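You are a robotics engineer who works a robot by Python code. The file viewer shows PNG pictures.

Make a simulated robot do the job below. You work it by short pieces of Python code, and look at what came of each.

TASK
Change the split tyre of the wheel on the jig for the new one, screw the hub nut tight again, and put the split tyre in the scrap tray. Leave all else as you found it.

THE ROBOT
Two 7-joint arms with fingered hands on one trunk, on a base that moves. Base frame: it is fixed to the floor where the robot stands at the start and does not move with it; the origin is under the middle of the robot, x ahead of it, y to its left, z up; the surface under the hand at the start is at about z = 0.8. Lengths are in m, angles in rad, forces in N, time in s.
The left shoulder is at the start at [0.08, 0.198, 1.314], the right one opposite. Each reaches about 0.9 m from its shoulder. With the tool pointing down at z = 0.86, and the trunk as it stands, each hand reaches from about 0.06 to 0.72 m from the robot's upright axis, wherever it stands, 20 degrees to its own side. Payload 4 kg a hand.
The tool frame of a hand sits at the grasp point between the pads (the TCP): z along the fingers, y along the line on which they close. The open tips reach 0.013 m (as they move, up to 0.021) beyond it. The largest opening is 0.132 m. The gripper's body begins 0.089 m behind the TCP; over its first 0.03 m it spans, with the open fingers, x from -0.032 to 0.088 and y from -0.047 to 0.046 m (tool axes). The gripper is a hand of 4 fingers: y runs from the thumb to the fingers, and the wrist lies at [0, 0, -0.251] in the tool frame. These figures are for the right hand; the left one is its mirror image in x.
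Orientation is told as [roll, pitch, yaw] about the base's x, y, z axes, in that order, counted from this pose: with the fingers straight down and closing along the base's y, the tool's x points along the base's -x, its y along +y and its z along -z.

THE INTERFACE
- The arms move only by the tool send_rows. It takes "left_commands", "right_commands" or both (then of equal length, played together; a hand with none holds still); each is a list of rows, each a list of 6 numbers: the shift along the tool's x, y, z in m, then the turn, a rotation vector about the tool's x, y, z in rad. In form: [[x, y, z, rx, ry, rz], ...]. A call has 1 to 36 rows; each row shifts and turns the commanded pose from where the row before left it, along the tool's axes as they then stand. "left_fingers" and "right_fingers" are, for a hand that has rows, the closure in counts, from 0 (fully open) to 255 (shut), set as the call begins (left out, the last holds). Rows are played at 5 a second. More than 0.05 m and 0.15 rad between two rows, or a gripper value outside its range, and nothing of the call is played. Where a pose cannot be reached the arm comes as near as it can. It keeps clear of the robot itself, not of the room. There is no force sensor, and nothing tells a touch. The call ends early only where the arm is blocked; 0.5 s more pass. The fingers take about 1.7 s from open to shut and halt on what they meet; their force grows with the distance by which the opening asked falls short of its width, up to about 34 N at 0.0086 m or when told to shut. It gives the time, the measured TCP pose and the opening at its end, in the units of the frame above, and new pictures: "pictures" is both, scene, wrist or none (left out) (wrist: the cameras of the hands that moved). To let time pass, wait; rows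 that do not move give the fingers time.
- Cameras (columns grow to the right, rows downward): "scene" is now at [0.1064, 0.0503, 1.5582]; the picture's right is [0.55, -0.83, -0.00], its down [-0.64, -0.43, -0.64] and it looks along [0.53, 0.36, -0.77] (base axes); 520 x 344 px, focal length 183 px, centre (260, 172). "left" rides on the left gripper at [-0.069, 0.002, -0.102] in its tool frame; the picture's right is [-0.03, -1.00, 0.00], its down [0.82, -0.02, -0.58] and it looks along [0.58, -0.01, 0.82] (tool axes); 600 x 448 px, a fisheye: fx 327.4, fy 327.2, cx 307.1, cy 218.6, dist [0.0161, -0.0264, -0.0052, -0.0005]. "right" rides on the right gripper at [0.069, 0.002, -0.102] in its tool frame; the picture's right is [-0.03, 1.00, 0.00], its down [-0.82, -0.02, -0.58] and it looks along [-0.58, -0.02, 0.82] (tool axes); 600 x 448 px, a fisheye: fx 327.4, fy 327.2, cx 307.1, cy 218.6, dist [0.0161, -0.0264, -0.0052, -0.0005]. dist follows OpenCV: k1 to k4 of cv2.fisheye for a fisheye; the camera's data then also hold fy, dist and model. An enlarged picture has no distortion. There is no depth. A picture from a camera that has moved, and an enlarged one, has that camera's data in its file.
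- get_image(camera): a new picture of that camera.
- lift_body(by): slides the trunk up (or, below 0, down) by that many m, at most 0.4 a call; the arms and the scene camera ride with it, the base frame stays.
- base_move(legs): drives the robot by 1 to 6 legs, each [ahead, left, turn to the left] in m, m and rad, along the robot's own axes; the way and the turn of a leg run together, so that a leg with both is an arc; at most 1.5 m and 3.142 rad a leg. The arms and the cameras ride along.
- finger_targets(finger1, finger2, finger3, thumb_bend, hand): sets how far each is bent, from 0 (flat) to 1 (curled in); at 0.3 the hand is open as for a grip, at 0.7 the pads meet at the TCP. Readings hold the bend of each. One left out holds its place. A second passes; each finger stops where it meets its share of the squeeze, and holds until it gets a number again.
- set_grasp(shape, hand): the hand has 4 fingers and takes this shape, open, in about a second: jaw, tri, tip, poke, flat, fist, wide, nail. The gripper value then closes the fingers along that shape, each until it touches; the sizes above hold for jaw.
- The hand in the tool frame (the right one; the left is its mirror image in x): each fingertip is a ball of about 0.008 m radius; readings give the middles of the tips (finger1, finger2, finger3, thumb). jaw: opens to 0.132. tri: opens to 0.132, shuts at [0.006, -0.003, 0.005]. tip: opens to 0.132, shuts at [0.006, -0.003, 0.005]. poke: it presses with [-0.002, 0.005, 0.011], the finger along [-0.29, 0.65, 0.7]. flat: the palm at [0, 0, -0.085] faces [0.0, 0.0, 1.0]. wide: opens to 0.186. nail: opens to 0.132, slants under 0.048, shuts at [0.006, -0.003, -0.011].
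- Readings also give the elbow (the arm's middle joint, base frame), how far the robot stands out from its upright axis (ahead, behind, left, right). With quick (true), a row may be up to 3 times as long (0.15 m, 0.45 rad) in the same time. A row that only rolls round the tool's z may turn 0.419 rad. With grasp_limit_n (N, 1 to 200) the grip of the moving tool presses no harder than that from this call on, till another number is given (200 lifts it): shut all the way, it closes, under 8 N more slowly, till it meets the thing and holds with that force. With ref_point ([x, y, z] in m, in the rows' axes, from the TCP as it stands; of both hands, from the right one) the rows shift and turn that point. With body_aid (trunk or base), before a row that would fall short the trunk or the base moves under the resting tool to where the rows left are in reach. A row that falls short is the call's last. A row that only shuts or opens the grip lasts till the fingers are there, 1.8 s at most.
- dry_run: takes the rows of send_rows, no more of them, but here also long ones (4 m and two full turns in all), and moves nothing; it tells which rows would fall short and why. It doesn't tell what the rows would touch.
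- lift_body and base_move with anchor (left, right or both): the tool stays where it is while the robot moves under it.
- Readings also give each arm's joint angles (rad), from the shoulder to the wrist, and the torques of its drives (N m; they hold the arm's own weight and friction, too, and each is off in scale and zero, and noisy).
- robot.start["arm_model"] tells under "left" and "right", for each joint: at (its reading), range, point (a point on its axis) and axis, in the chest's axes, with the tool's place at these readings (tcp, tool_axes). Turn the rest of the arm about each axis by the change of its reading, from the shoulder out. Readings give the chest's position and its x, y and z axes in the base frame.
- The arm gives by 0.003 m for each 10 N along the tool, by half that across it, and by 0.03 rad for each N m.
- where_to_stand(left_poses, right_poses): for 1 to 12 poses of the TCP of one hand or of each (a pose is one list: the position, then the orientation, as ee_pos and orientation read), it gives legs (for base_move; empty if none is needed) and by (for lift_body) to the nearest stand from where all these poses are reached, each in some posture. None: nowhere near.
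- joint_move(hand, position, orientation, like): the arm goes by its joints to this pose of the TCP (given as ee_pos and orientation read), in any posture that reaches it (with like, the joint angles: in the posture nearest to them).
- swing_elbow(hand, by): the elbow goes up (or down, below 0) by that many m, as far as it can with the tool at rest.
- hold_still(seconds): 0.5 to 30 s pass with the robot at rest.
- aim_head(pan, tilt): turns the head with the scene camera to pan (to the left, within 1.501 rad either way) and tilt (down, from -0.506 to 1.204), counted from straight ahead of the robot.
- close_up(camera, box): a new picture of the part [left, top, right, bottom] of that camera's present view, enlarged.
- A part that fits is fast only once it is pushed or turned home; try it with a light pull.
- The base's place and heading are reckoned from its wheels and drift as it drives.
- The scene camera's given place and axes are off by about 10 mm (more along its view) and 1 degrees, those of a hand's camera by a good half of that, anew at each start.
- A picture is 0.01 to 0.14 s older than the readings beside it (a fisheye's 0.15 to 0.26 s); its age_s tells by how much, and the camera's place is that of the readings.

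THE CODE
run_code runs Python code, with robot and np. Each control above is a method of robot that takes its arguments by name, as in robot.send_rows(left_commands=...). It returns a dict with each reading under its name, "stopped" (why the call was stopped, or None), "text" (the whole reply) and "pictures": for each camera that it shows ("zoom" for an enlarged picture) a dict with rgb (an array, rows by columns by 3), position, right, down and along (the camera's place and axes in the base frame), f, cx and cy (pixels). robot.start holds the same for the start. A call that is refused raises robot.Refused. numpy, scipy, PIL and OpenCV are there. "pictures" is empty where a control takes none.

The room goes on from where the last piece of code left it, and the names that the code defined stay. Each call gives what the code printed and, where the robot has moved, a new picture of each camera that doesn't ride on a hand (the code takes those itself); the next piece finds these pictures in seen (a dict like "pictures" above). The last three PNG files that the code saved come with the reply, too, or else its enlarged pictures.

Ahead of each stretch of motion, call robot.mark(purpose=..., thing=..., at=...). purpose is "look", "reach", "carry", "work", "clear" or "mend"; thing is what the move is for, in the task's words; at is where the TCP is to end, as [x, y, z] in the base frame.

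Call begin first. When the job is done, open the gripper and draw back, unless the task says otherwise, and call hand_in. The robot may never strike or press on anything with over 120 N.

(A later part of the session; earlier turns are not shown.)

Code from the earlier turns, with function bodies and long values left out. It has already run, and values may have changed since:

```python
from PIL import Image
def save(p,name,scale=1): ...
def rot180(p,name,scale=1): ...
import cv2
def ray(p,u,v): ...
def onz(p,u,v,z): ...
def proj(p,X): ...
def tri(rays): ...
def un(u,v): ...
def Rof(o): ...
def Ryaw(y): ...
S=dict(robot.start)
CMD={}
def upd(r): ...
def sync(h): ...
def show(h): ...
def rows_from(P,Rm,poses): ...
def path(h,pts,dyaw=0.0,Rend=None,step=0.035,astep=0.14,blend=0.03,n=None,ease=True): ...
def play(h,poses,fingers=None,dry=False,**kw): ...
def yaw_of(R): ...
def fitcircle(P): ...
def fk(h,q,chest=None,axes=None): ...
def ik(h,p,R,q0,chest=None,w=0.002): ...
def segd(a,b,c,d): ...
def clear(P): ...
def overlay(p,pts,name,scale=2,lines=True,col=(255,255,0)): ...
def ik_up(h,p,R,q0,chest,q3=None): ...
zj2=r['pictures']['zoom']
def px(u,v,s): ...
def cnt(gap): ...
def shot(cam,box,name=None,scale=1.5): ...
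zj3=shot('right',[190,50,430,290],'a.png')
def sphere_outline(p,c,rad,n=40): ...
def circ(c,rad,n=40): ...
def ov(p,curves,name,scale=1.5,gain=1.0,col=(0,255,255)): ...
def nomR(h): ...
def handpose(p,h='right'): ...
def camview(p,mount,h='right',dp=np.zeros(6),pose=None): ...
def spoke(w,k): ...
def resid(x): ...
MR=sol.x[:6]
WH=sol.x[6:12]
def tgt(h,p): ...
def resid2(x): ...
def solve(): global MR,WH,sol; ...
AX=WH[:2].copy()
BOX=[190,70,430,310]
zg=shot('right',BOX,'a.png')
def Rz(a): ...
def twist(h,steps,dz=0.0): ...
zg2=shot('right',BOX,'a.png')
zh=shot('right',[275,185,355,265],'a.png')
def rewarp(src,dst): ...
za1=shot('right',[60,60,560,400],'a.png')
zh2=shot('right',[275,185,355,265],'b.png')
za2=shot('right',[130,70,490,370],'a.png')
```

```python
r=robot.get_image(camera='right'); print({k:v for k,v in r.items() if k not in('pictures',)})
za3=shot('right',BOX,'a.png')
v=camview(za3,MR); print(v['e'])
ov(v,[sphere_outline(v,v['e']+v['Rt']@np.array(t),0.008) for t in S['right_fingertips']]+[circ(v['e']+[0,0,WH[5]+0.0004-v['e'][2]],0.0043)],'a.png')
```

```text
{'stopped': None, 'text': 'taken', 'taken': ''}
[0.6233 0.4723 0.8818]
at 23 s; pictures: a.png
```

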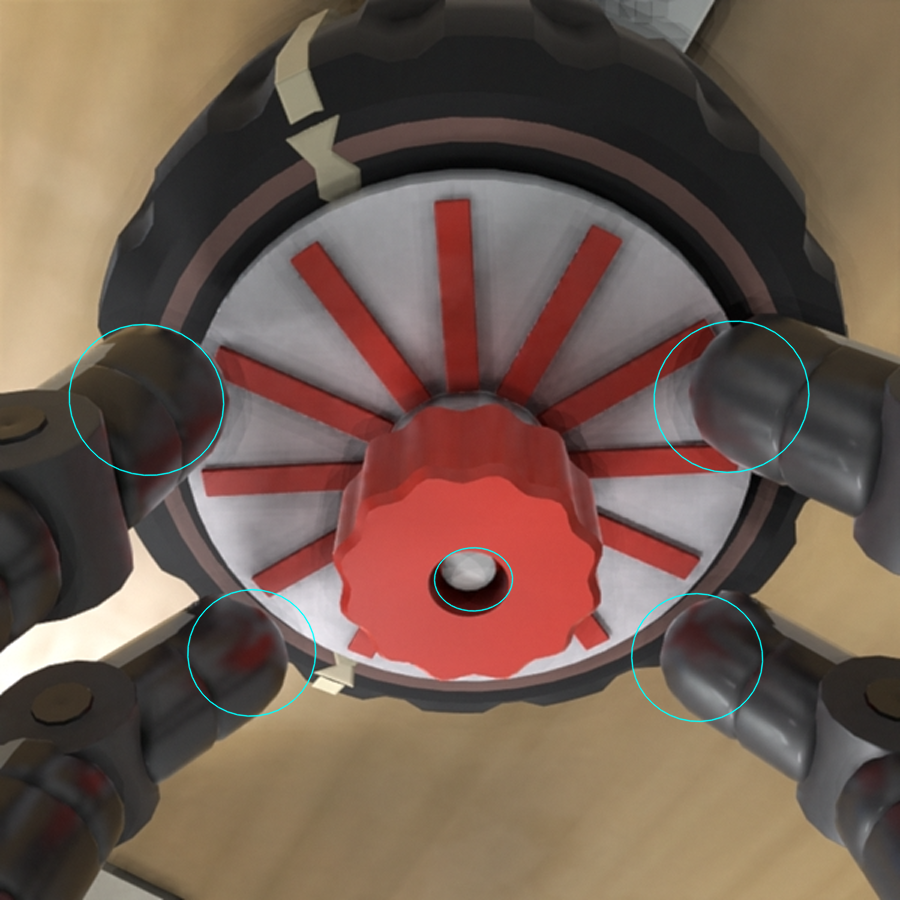

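```python
robot.mark(purpose='reach',thing='hub nut',at=[AX[0],AX[1],0.883])
P,Rm=CMD['right']
play('right',[(P+[0,0,0.0008],Rm)]*5,fingers=243); show('right')
zg3=shot('right',BOX,'a.png'); print(camview(zg3,MR)['e'])
```

```text
right t 25.0 stop None pos [0.623, 0.472, 0.8814] ori [0.004, -0.003, -0.998] gap 0.0095
   q [-1.011, 0.058, 0.487, 1.293, 2.283, 2.32, 2.728] tau [1.49, 16.52, 6.91, 5.37, -0.05, 0.44, 0.46] bend [0.7, 0.72, 0.71, 0.67]
   tips [[0.0177, 0.009, 0.0042], [-0.018, 0.0055, 0.0024], [-0.0179, -0.0072, 0.0029], [0.0189, -0.0097, 0.0028]] elbow [0.4624, 0.2134, 1.0855] chest [0.314, 0.3029, 1.379]
[0.6237 0.4722 0.8821]
at 25 s; pictures: scene, a.png
```

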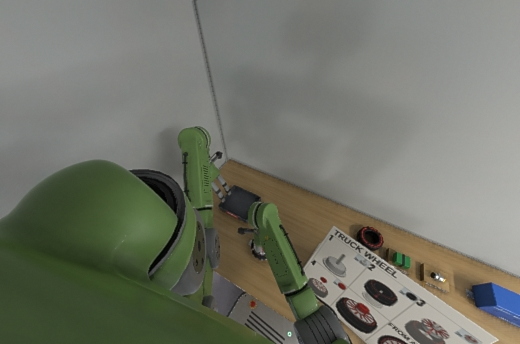

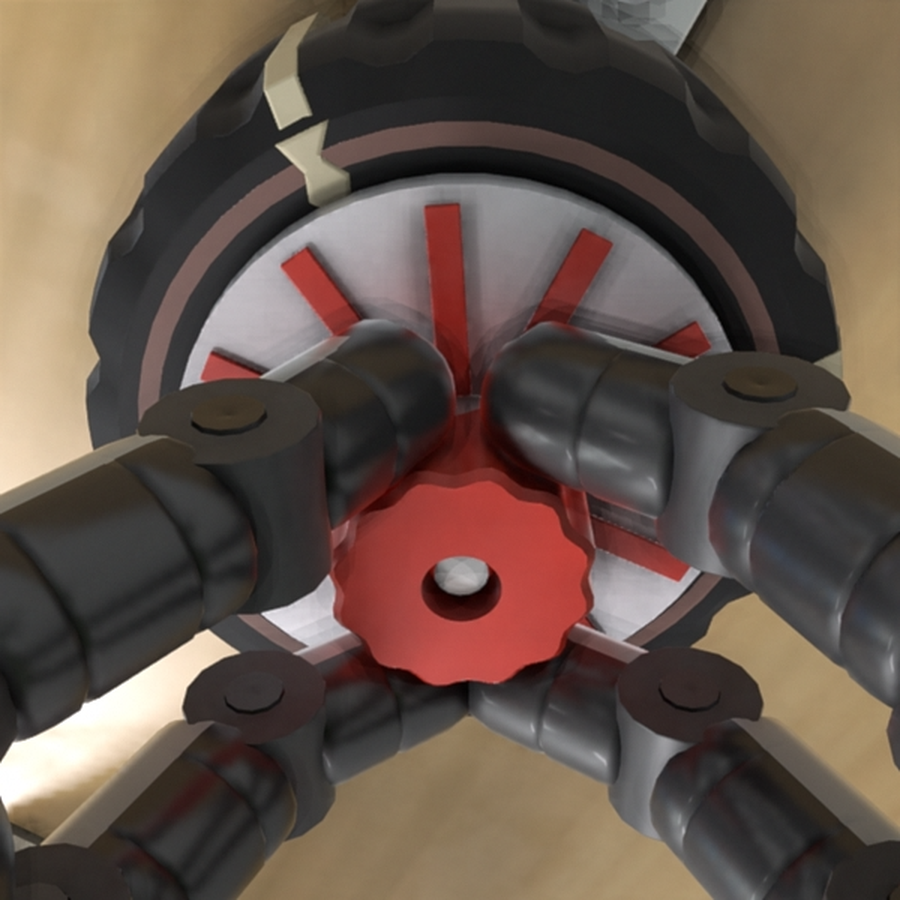

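```python
def stroke(h,ang,dz=0.0,vmax=0.38):
    s=np.sign(ang); mid=abs(ang)-2*0.14-2*0.27; n=int(np.ceil(mid/vmax))
    st=[0.14,0.27]+[mid/n]*n+[0.27,0.14]
    P,Rm=CMD[h]; out=[]; a=0
    for i,x in enumerate(st):
        a+=s*x; out.append((P+np.array([0,0,dz*(1.0 if i==len(st)-1 else 0.5)]),Rm@Rz(-a)))
    return out
HB=[275,185,355,265]
robot.mark(purpose='work',thing='hub nut',at=[AX[0],AX[1],0.884])
play('right',stroke('right',5.4,dz=0.0016,vmax=0.33)); show('right')
zg4=shot('right',BOX,'a.png'); print(camview(zg4,MR)['e'])
zh4=shot('right',HB,'b.png')
```

```text
right t 29.1 stop None pos [0.6226, 0.4709, 0.8843] ori [-0.003, 0.001, -1.88] gap 0.0071
   q [-1.007, -0.169, 1.065, 0.759, 2.466, 2.032, -2.501] tau [-0.07, 15.62, 7.78, 4.93, 0.45, 0.16, 0.57] bend [0.69, 0.7, 0.7, 0.67]
   tips [[0.0184, 0.0099, 0.0048], [-0.0174, 0.0078, 0.0043], [-0.0178, -0.0089, 0.0042], [0.0185, -0.0114, 0.0051]] elbow [0.4589, 0.2118, 1.1452] chest [0.3133, 0.3018, 1.3882]
[0.6226 0.4715 0.8843]
at 29 s; pictures: scene, a.png, b.png
```

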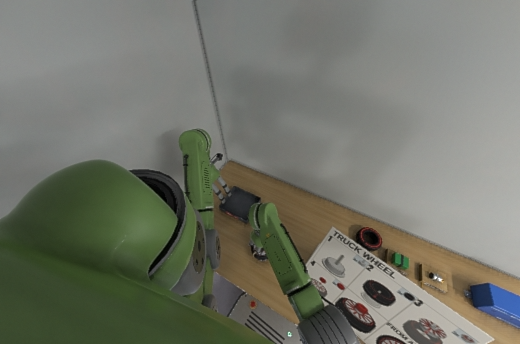

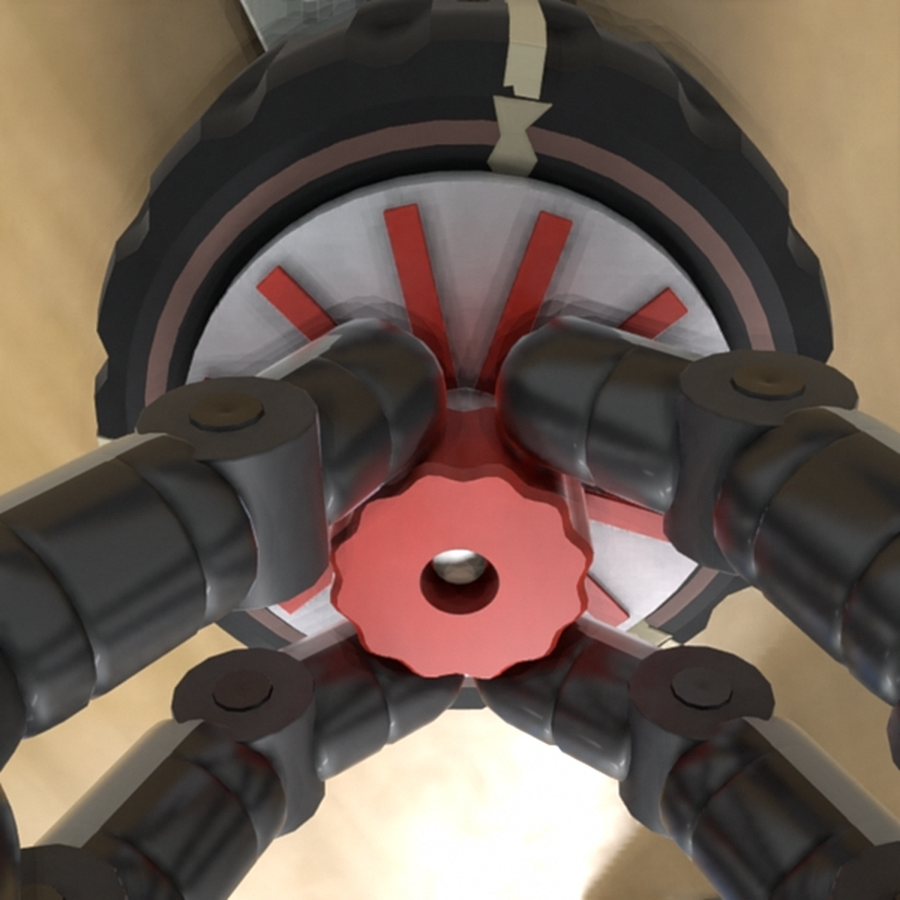

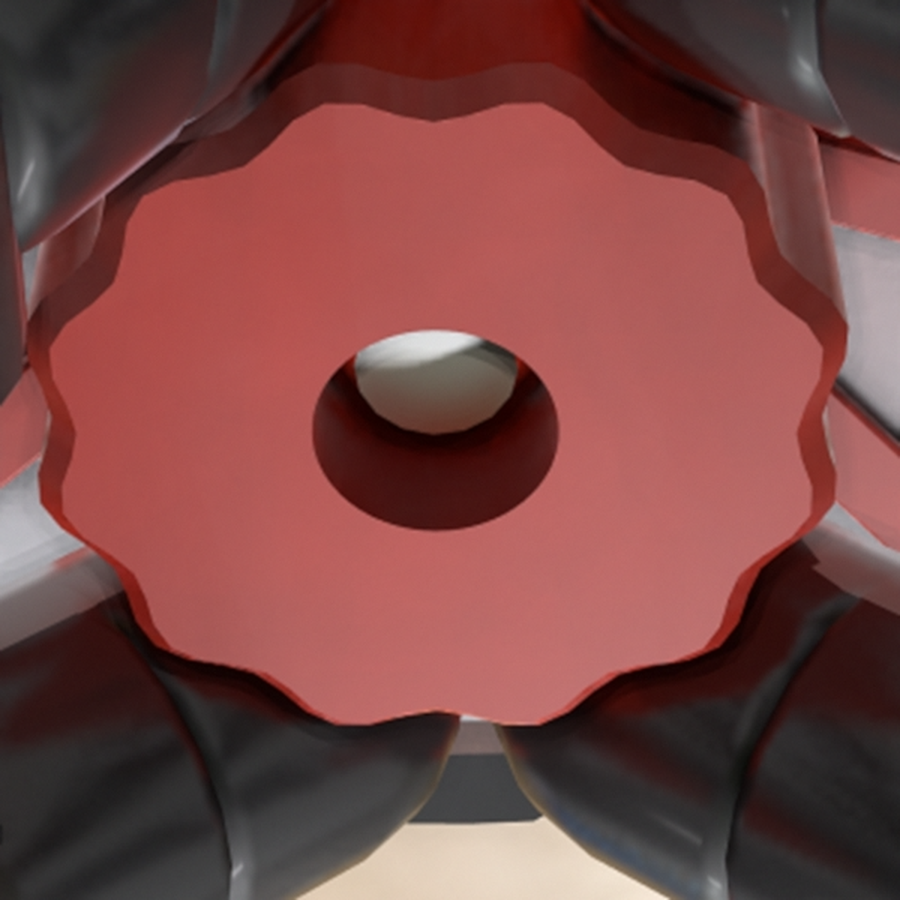

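```python
def windback(ang,z,gap=0.030):
    P,Rm=CMD['right']; ps=[(P,Rm)]+stroke('right',ang,dz=z-P[2],vmax=0.41)
    play('right',ps,fingers=cnt(gap))
def gripturn(ang,dz,count=243,wait=3,vmax=0.36):
    P,Rm=CMD['right']; ps=[(P,Rm)]*wait+stroke('right',ang,dz=dz,vmax=vmax)
    play('right',ps,fingers=count)
print(CMD['right'][0])
ZG=0.8835
robot.mark(purpose='work',thing='hub nut',at=[AX[0],AX[1],0.886])
windback(-5.45,ZG); show('right')
zh5=shot('right',HB,'a.png')
gripturn(5.7,0.003); show('right')
zh6=shot('right',HB,'b.png')
zg6=shot('right',BOX,'c.png')
```

```text
[0.6209 0.4714 0.8841]
right t 33.9 stop None pos [0.6216, 0.4705, 0.8819] ori [-0.001, -0.002, -1.055] gap 0.029
   q [-1.007, 0.105, 0.384, 1.347, 2.286, 2.32, 2.784] tau [1.68, 16.17, 5.86, 3.9, -0.06, -0.05, 0.55] bend [0.61, 0.61, 0.61, 0.62]
   tips [[0.0178, 0.0231, 0.0056], [-0.0177, 0.0231, 0.006], [-0.0176, -0.0229, 0.0048], [0.0182, -0.0228, 0.007]] elbow [0.46, 0.2146, 1.0889] chest [0.3131, 0.3023, 1.3882]
right t 39.1 stop None pos [0.622, 0.4713, 0.8845] ori [0.001, -0.001, -1.633] gap 0.0053
   q [-1.011, -0.15, 0.993, 0.829, 2.447, 2.058, -2.759] tau [1.64, 15.56, 7.32, 4.05, -0.35, -0.26, 0.51] bend [0.69, 0.71, 0.69, 0.68]
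   tips [[0.0177, 0.009, 0.0052], [-0.0172, 0.0072, 0.0047], [-0.0176, -0.0092, 0.0058], [0.0193, -0.0099, 0.0055]] elbow [0.4566, 0.2118, 1.1413] chest [0.3129, 0.3023, 1.3937]
at 39 s; pictures: scene, a.png, b.png, c.png
```

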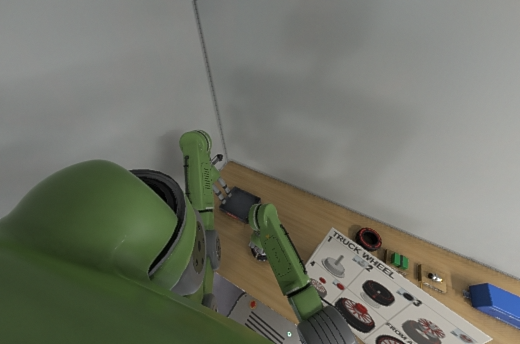

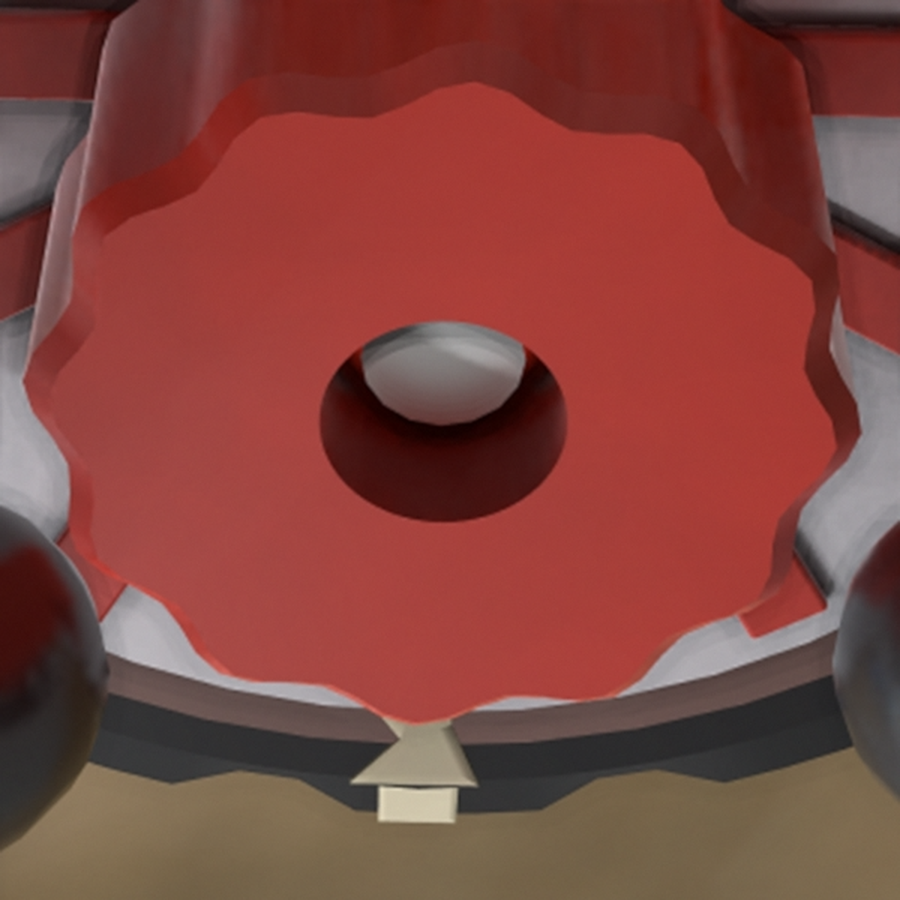

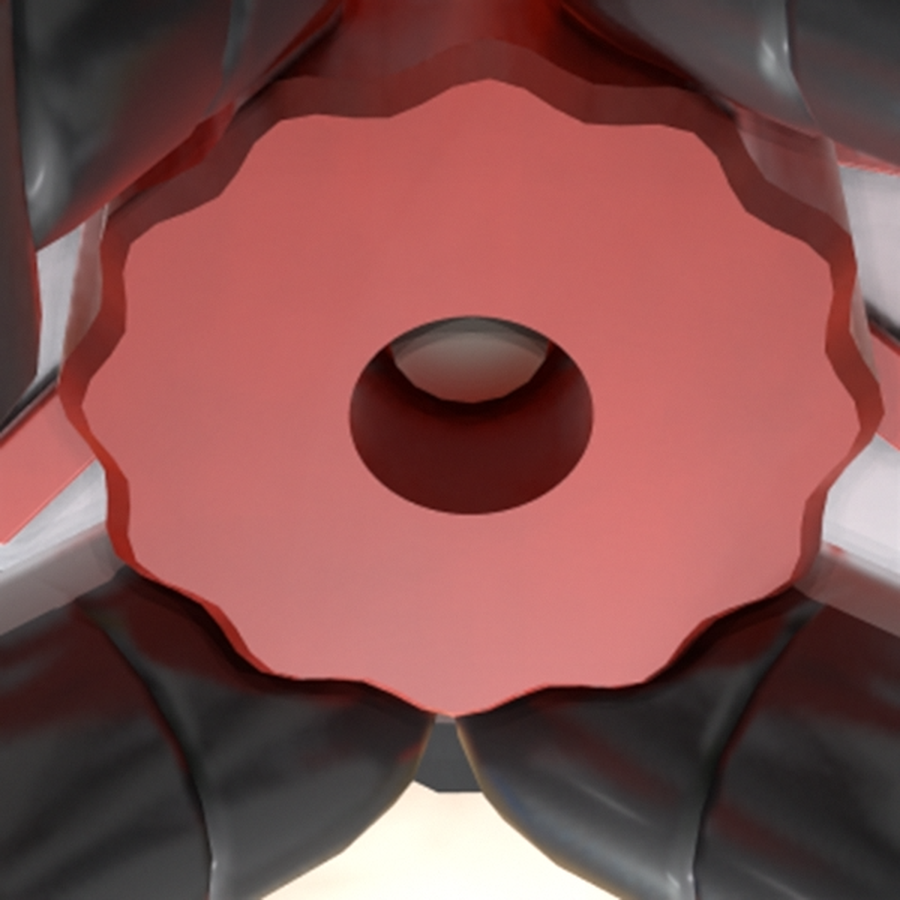

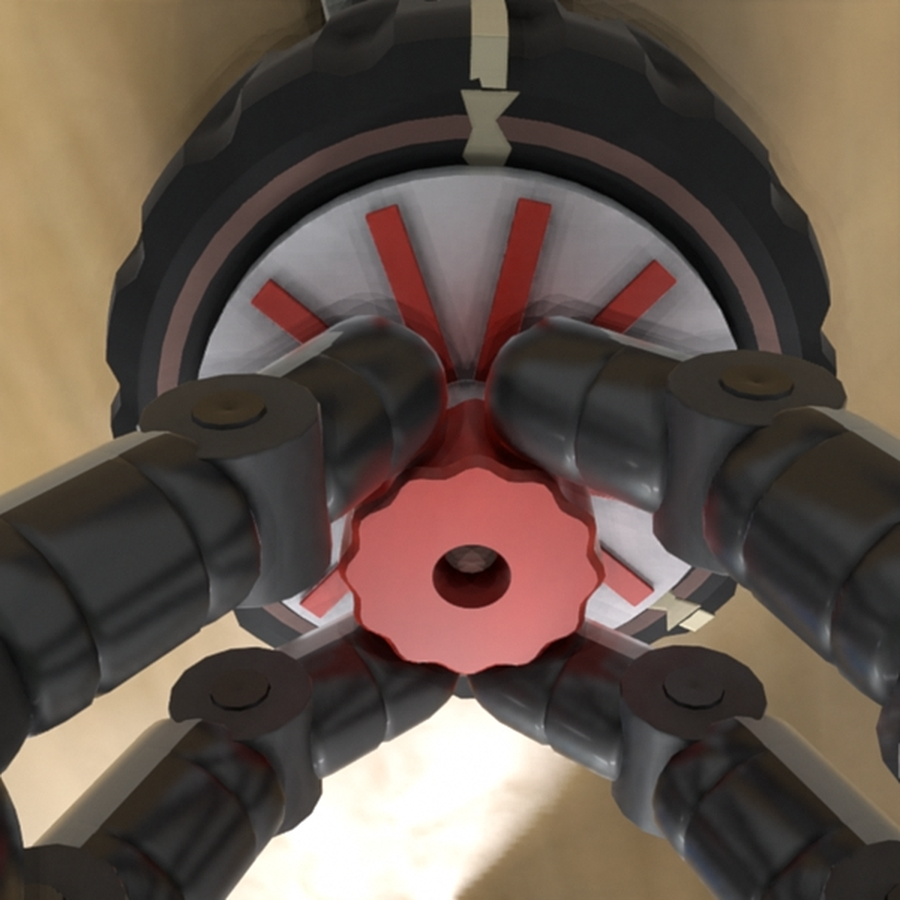

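```python
def holeinfo(p):
    im=np.asarray(p['rgb']).astype(float); g=cv2.GaussianBlur(im,(0,0),1.2)
    Rr=g[...,0]; face=np.median(Rr[370:400,250:350]); 
    red=(g[...,0]-g[...,1]>0.22*g[...,0])
    m=((Rr<0.72*face)|~red).astype(np.uint8)
    m[:170]=0;m[385:]=0;m[:,170:190]=0;m[:,:170]=0;m[:,430:]=0
    m=cv2.morphologyEx(m,cv2.MORPH_CLOSE,np.ones((9,9),np.uint8))
    cs,_=cv2.findContours(m,cv2.RETR_EXTERNAL,cv2.CHAIN_APPROX_NONE); c=max(cs,key=cv2.contourArea)
    (cx,cy),(a,b),ang=cv2.fitEllipse(cv2.convexHull(c))
    u=int(round(cx)); col=g[:,u-4:u+5].mean(1); bot=cy+min(a,b)/2
    grey=np.where((col[:,1]>0.6*col[:,0])&(np.arange(len(col))>cy-min(a,b)/2)&(np.arange(len(col))<bot))[0]
    sb=grey.max() if len(grey) else np.nan
    return np.array([cx*1.5,cy*1.5,max(a,b)*1.5,(bot-sb)*1.5])
for p in (zh2,zh4,zh5,zh6): print(holeinfo(p))
last=holeinfo(zh6)[3]; NST=2; TURN=1.3+5.4+5.7
for i in range(2):
    ZG+=0.0011
    robot.mark(purpose='work',thing='hub nut',at=[AX[0],AX[1],ZG+0.002])
    windback(-5.7,ZG); gripturn(5.7,0.003); NST+=1; TURN+=5.7
    zh7=shot('right',HB,'b.png'); hi=holeinfo(zh7); print(NST,hi,S['right_ee_pos'],S['right_joint angles'],S['right_fingertips'])
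    d=hi[3]-last; last=hi[3]
    if not (8<d<26): break
zg7=shot('right',BOX,'c.png')
```

```text
[489.5853 416.0174 240.4656  68.1481]
[434.7967 430.0482 246.7196 111.875 ]
[442.4815 421.4525 247.4687 104.4681]
[470.4351 414.4468 244.0966 143.6761]
3 [465.7066 419.7139 244.5599 177.6752] [0.622, 0.4721, 0.8859] [-1.009, -0.131, 0.937, 0.89, 2.429, 2.089, -2.777] [[0.0184, 0.0095, 0.0059], [-0.0175, 0.0091, 0.004], [-0.0183, -0.0098, 0.0044], [0.0197, -0.0096, 0.005]]
at 49 s; pictures: scene, b.png, c.png
```

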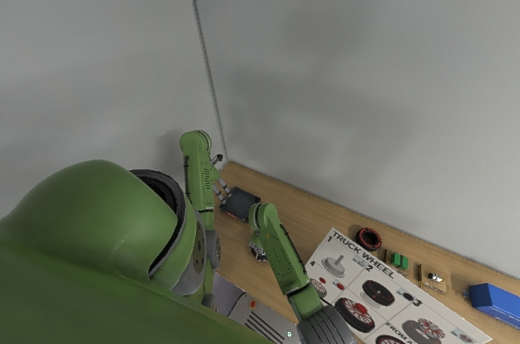

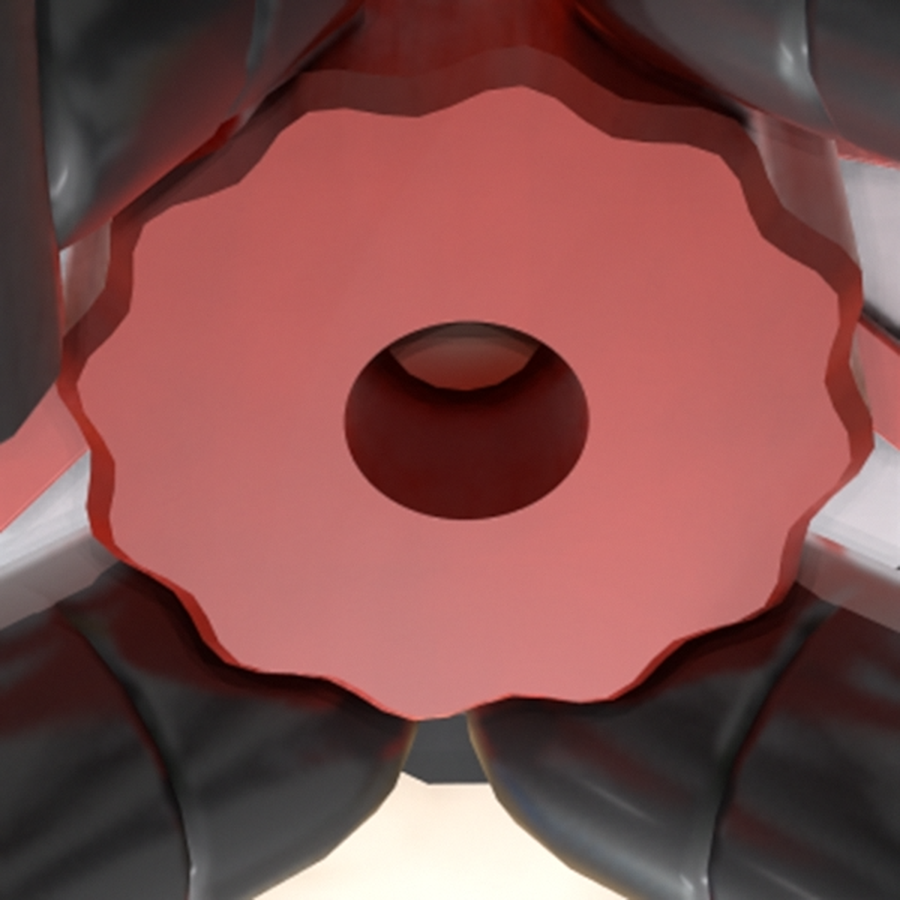

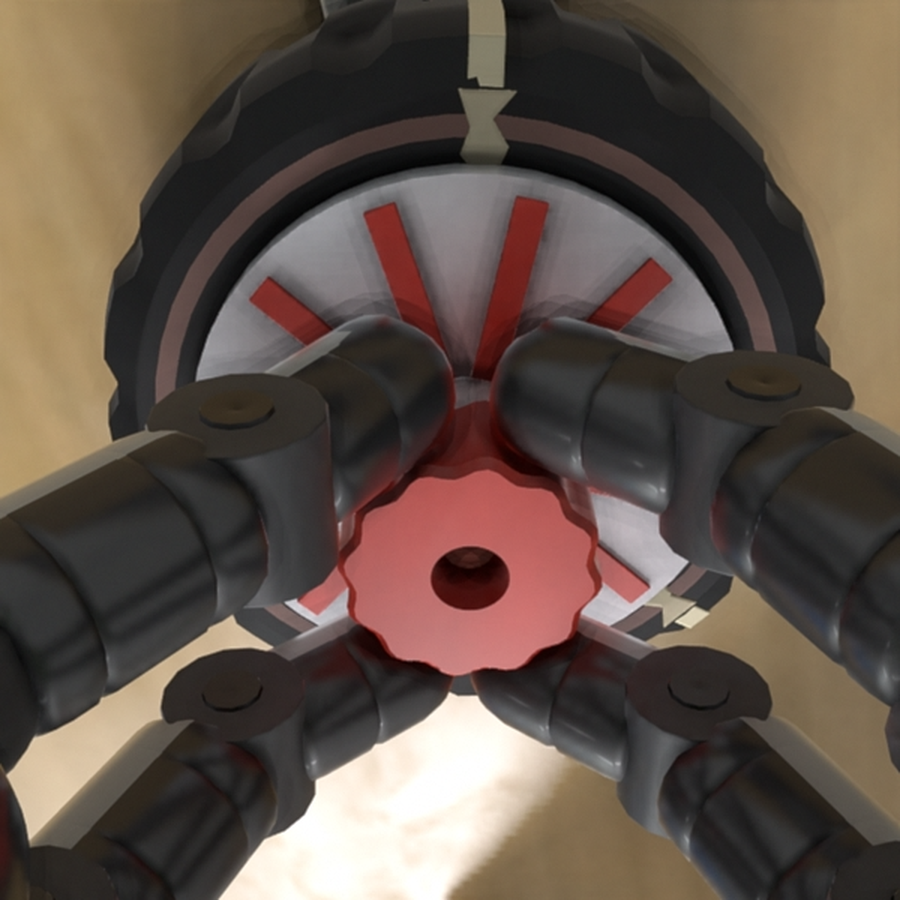

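```python
_hi=holeinfo
def holeinfo2(p):
    h=_hi(p); g=cv2.GaussianBlur(np.asarray(p['rgb']).astype(float),(0,0),1.0)
    u=int(round(h[0]/1.5)); cy=h[1]/1.5; b=h[2]/1.5*0.815/2
    col=np.log(g[:,u-5:u+6].mean(1).sum(1)+10); lo,hi=int(cy-b+5),int(cy+b-8)
    d=col[lo-2:hi-2]-col[lo+2:hi+2]; k=lo+np.argmax(d)
    h[3]=(cy+b-k)*1.5; return np.r_[h,d.max()]
for p in (zh2,zh4,zh5,zh6,zh7): print(holeinfo2(p))
last=holeinfo2(zh7)[3]
if abs(last-130)<5:
  for i in range(3):
    ZG+=0.00113
    robot.mark(purpose='work',thing='hub nut',at=[AX[0],AX[1],ZG+0.002])
    windback(-5.7,ZG); gripturn(5.7,0.003); NST+=1; TURN+=5.7
    zh8=shot('right',HB,'b.png'); hi=holeinfo2(zh8); print(NST,hi,S['right_ee_pos'],S['right_joint angles'],S['right_fingertips'])
    d=hi[3]-last; last=hi[3]
    if not (10<d<25): break
  zg8=shot('right',BOX,'c.png')
```

```text
[489.5853 416.0174 240.4656  71.5071   1.8569]
[434.7967 430.0482 246.7196  97.0864   1.4936]
[442.4815 421.4525 247.4687  97.796    1.6523]
[470.4351 414.4468 244.0966 111.9162   1.4195]
[465.7066 419.7139 244.5599 129.3721   1.3379]
4 [448.8394 427.6541 245.0822 149.5251   1.1624] [0.6225, 0.4716, 0.8873] [-1.009, -0.113, 0.904, 0.918, 2.414, 2.117, -2.794] [[0.018, 0.0107, 0.0047], [-0.0183, 0.0077, 0.0038], [-0.0176, -0.0087, 0.0039], [0.0189, -0.0089, 0.0047]]
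5 [459.3983 408.44   242.7569 156.3634   1.0793] [0.6223, 0.472, 0.8896] [-1.011, -0.108, 0.887, 0.939, 2.405, 2.129, -2.8] [[0.0181, 0.0093, 0.0035], [-0.017, 0.0083, 0.0041], [-0.0178, -0.0093, 0.0039], [0.0193, -0.0089, 0.0035]]
at 69 s; pictures: scene, b.png, c.png
```

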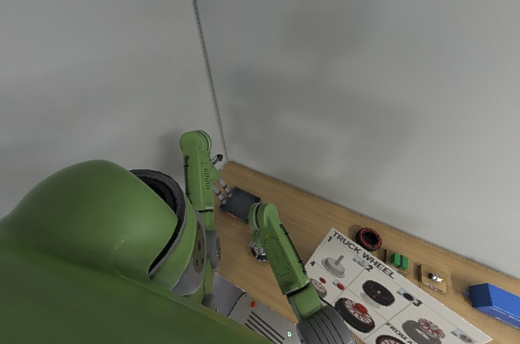

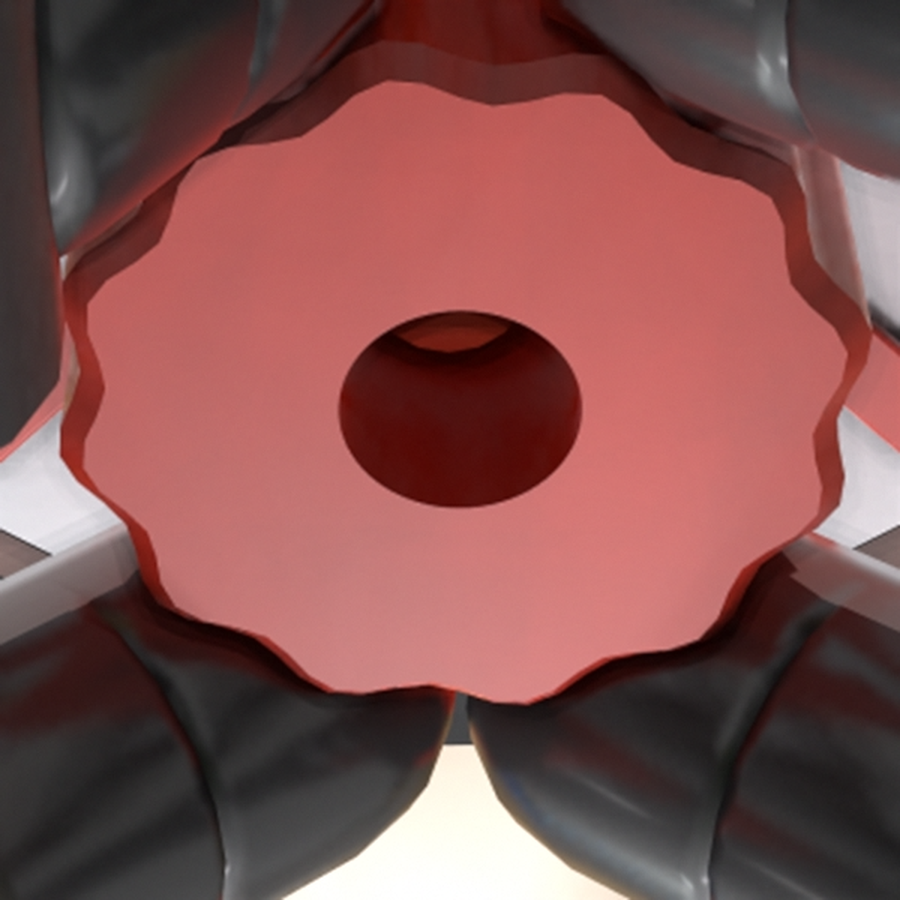

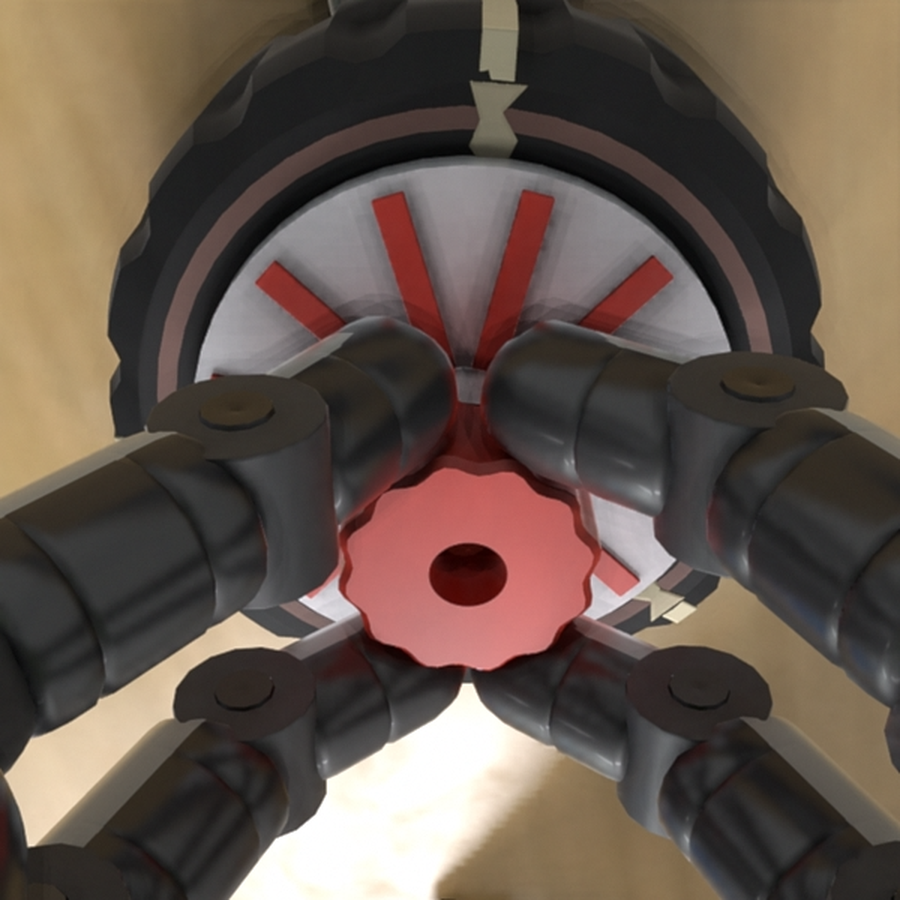

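```python
robot.mark(purpose='work',thing='hub nut',at=[AX[0],AX[1],0.8935])
P,Rm=CMD['right']; print(P)
play('right',[(P+[0,0,0.002],Rm),(P+[0,0,0.004],Rm)]); show('right')
zh9=shot('right',HB,'b.png'); print(holeinfo2(zh9))
zg9=shot('right',BOX,'c.png')
```

```text
[0.6209 0.4714 0.8899]
right t 69.6 stop None pos [0.6225, 0.4711, 0.895] ori [0.001, -0.001, -1.638] gap 0.0061
   q [-1.011, -0.117, 0.901, 0.946, 2.396, 2.145, -2.805] tau [1.18, 14.0, 6.99, 4.39, -0.28, 0.07, 0.44] bend [0.7, 0.7, 0.7, 0.68]
   tips [[0.0181, 0.0093, 0.0035], [-0.017, 0.0083, 0.0041], [-0.0175, -0.009, 0.005], [0.0193, -0.0089, 0.0035]] elbow [0.4547, 0.21, 1.1317] chest [0.313, 0.3023, 1.3938]
[459.3329 405.7488 242.1698 190.933    0.5426]
at 70 s; pictures: scene, b.png, c.png
```

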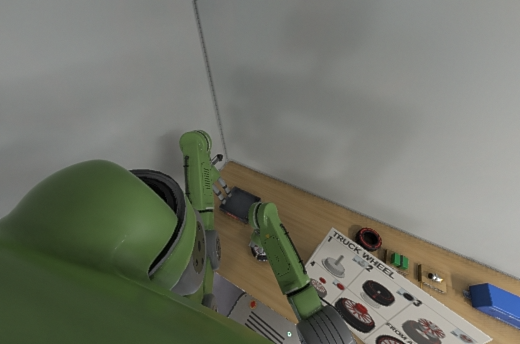

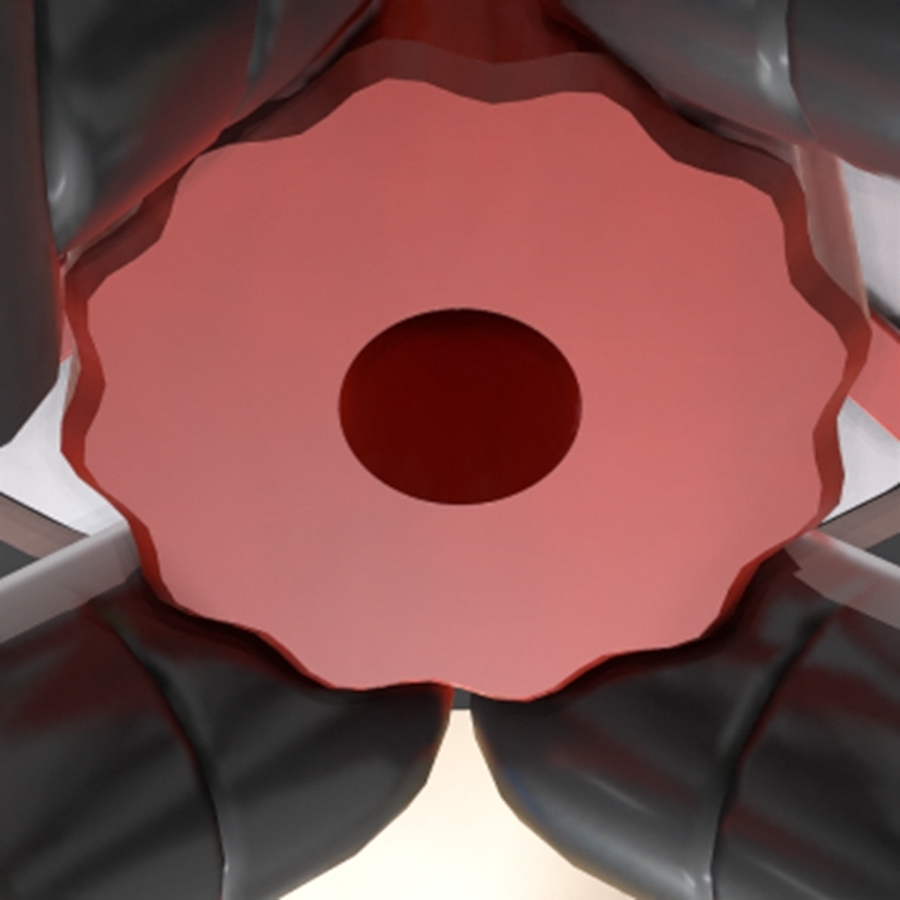

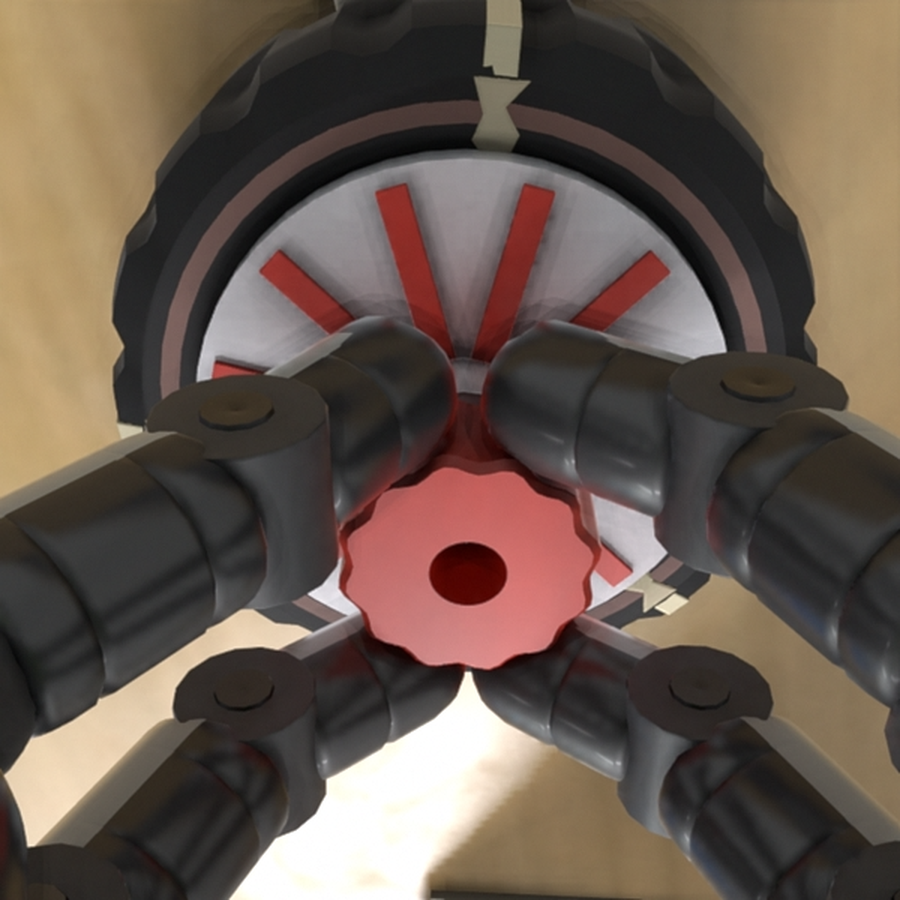

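```python
FREE=(CMD['right'][0].copy(),CMD['right'][1].copy())
def R_(p,uv,s=1.5,h='right'): return ray(camview(p,MR if h=='right' else ML,h),*px(*uv,s))
print('tab +y far',tri([R_(zj2,(830,479)),R_(zj3,(631,38)),R_(za2,(635,54))]))
print('tab +y near',tri([R_(zj2,(833,331)),R_(za2,(548,2))]))
print('tab -y near',tri([R_(zj2,(55,421)),R_(zg2,(101,78)),R_(za1,(328,234))]))
print('tab -y far',tri([R_(zj2,(81,556)),R_(zg2,(69,219)),R_(za1,(313,286))]))
# nut height from the side wall seen in za3: near lobe top edge and bottom edge
v=camview(za3,MR); 
def on_cyl(v,uv,c,rad,s=1.5):
    o,d=ray(v,*px(*uv,s)); a=d[:2]@d[:2]; b=2*d[:2]@(o[:2]-c); cc=(o[:2]-c)@(o[:2]-c)-rad**2
    t=(-b-np.sqrt(b*b-4*a*cc))/(2*a); return o+t*d
c=onz(v,*px(469,583,1.5),0.8856)[:2]; print(c)
print('nut bottom edge',on_cyl(v,(440,405),c,0.0149),'top chamfer',on_cyl(v,(438,466),c,0.0149),'boss foot on z',np.linalg.norm(onz(v,*px(470,391,1.5),0.860)[:2]-c))
robot.mark(purpose='carry',thing='hub nut',at=[0.535,0.385,0.817])
P,Rm=CMD['right']
ps=path('right',[P+[0,0,0.035],[0.535,0.385,0.905],[0.535,0.385,0.835]],step=0.02,blend=0.02)
play('right',ps,dry=True)
```

```text
tab +y far (array([0.6278, 0.5397, 0.8016]), [np.float64(0.0011327256842782526), np.float64(0.00021596658334925762), np.float64(0.0012826895105255245)])
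tab +y near (array([0.6054, 0.5383, 0.7942]), [np.float64(0.001350903773262298), np.float64(0.0013509037732621658)])
tab -y near (array([0.6031, 0.4146, 0.8558]), [np.float64(0.001724563073246551), np.float64(0.0015425306144572497), np.float64(0.0016645713641611551)])
tab -y far (array([0.626 , 0.4143, 0.8421]), [np.float64(0.0008087848027527373), np.float64(0.001373595819796608), np.float64(0.001774393481833676)])
[0.6231 0.4716]
nut bottom edge [0.6127 0.4823 0.8712] top chamfer [0.6127 0.4822 0.885 ] boss foot on z 0.010815497519263641
every row is in reach
right fingertips at the last pose, as now bent (base frame): [[0.546, 0.403, 0.83], [0.543, 0.367, 0.83], [0.526, 0.369, 0.829], [0.529, 0.405, 0.83]]
at 70 s; pictures: scene
```

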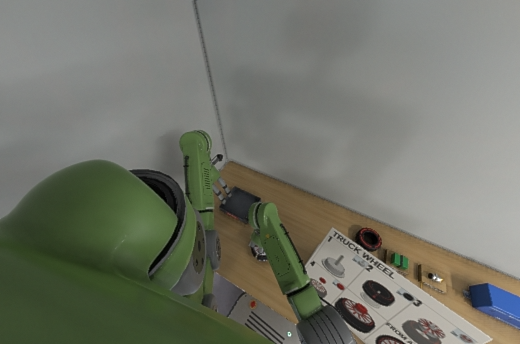

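```python
ps=path('right',[P+[0,0,0.035],[0.535,0.385,0.905],[0.535,0.385,0.830]],step=0.02,blend=0.02)
play('right',ps); show('right')
zn1=shot('right',[0,0,600,448],'a.png')
zl6=shot('left',[500,100,600,200],'b.png')
z11=shot('scene',[244,230,280,264],'c.png',2)
```

```text
right t 72.8 stop None pos [0.5355, 0.3865, 0.8307] ori [-0.001, -0.003, -1.638] gap 0.0062
   q [-1.1, -0.504, 0.848, 1.3, 2.468, 2.018, -2.642] tau [1.59, 7.36, 5.78, 4.67, -0.14, -0.18, 0.6] bend [0.7, 0.7, 0.7, 0.68]
   tips [[0.0181, 0.0093, 0.0035], [-0.017, 0.0083, 0.0041], [-0.0175, -0.009, 0.005], [0.0192, -0.0101, 0.0049]] elbow [0.394, 0.1113, 1.0991] chest [0.3123, 0.3017, 1.3889]
at 73 s; pictures: scene, a.png, b.png, c.png
```

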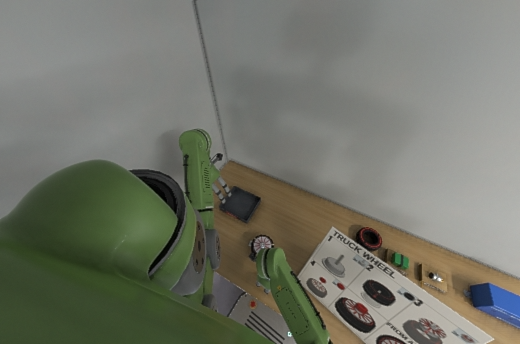

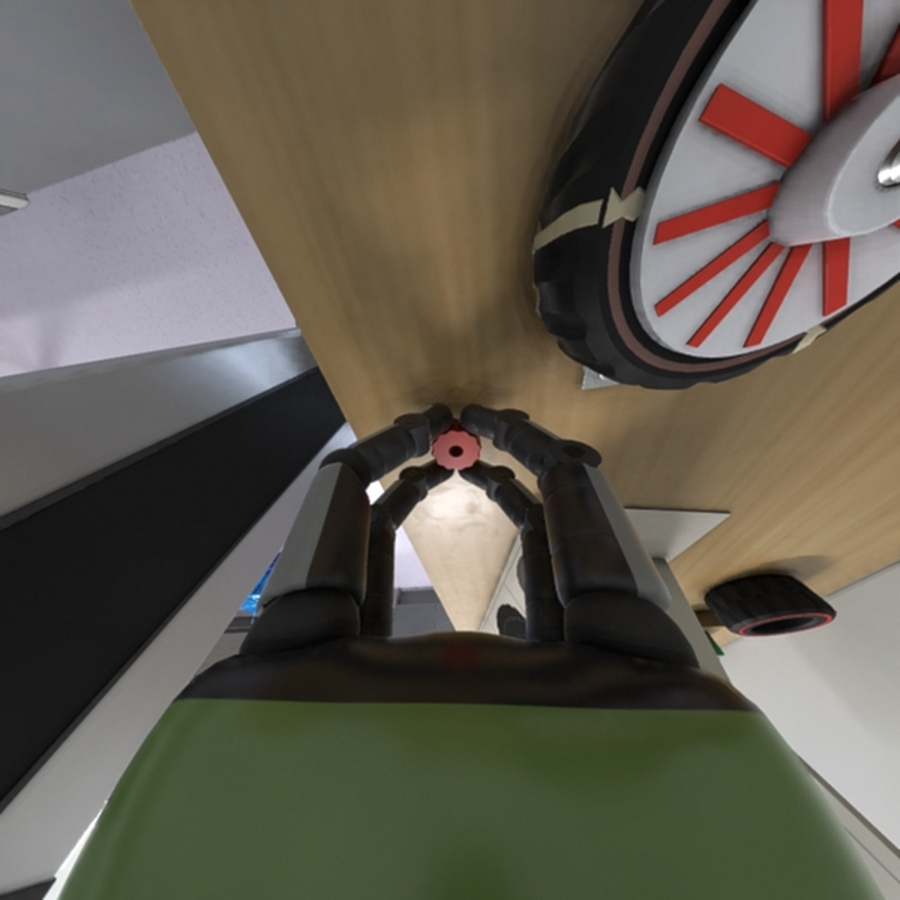

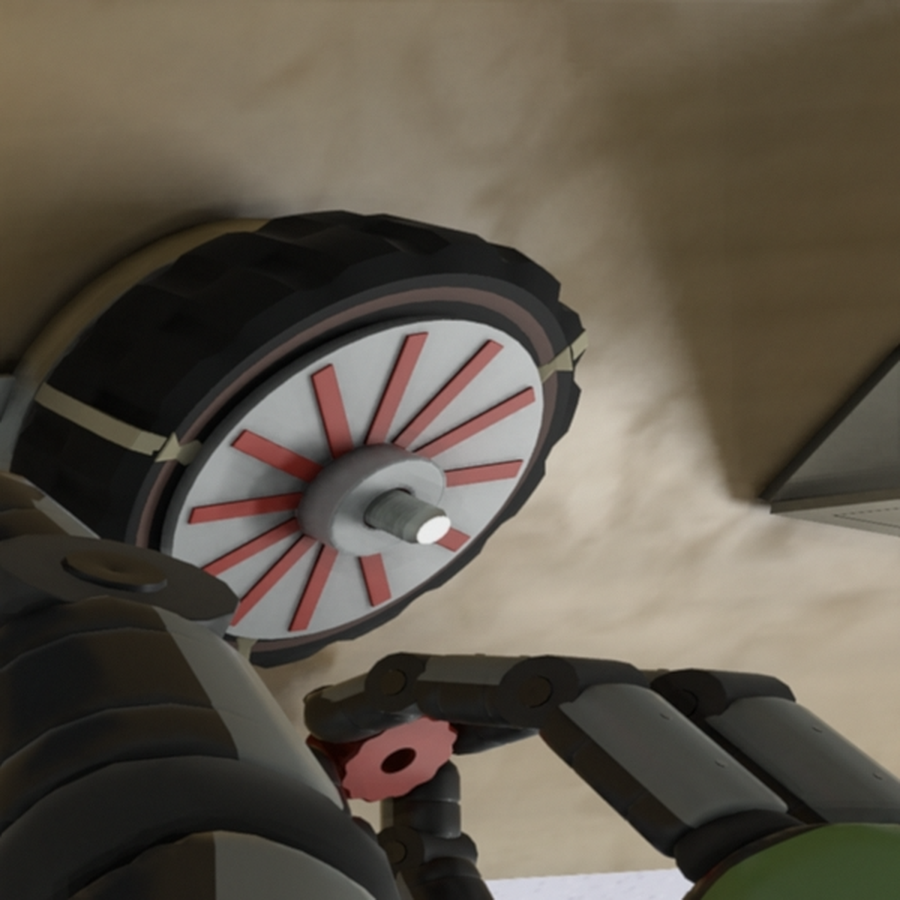

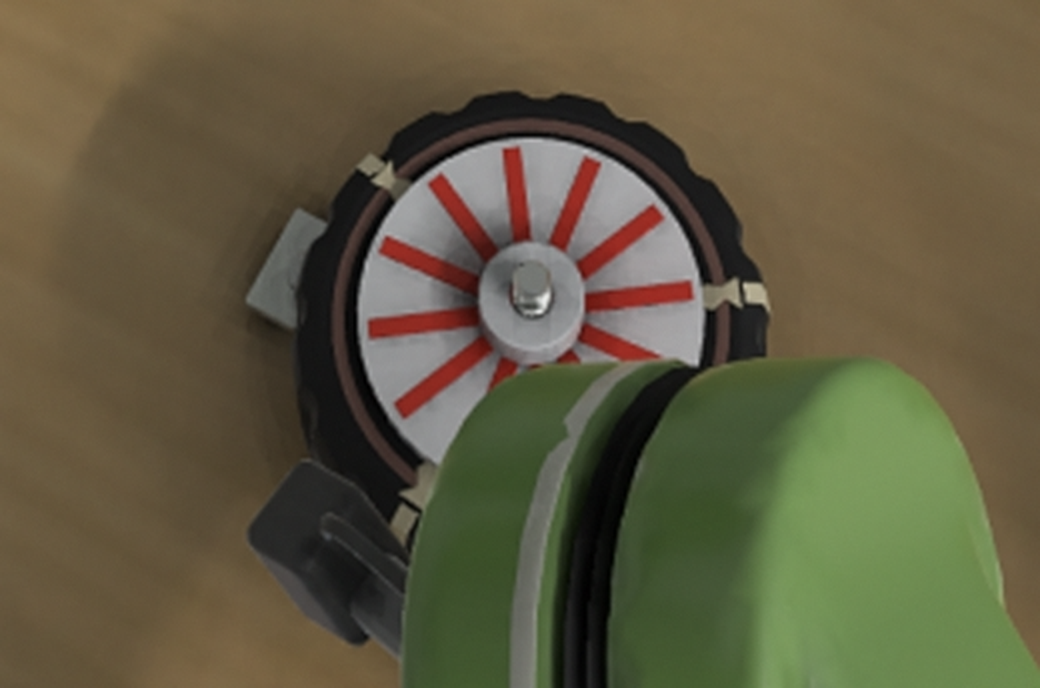

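```python
zb=shot('right',[430,50,600,220],'a.png')
zn2=shot('right',[500,250,600,350],'b.png')
zn3=shot('right',[420,140,510,290],'c.png')
print('tab -y near',tri([R_(zj2,(55,421)),R_(zn1,(583,389))]))
```

```text
tab -y near (array([0.6144, 0.4063, 0.8044]), [np.float64(0.00038974110815279605), np.float64(0.00038974110815290014)])
at 73 s; pictures: a.png, b.png, c.png
```

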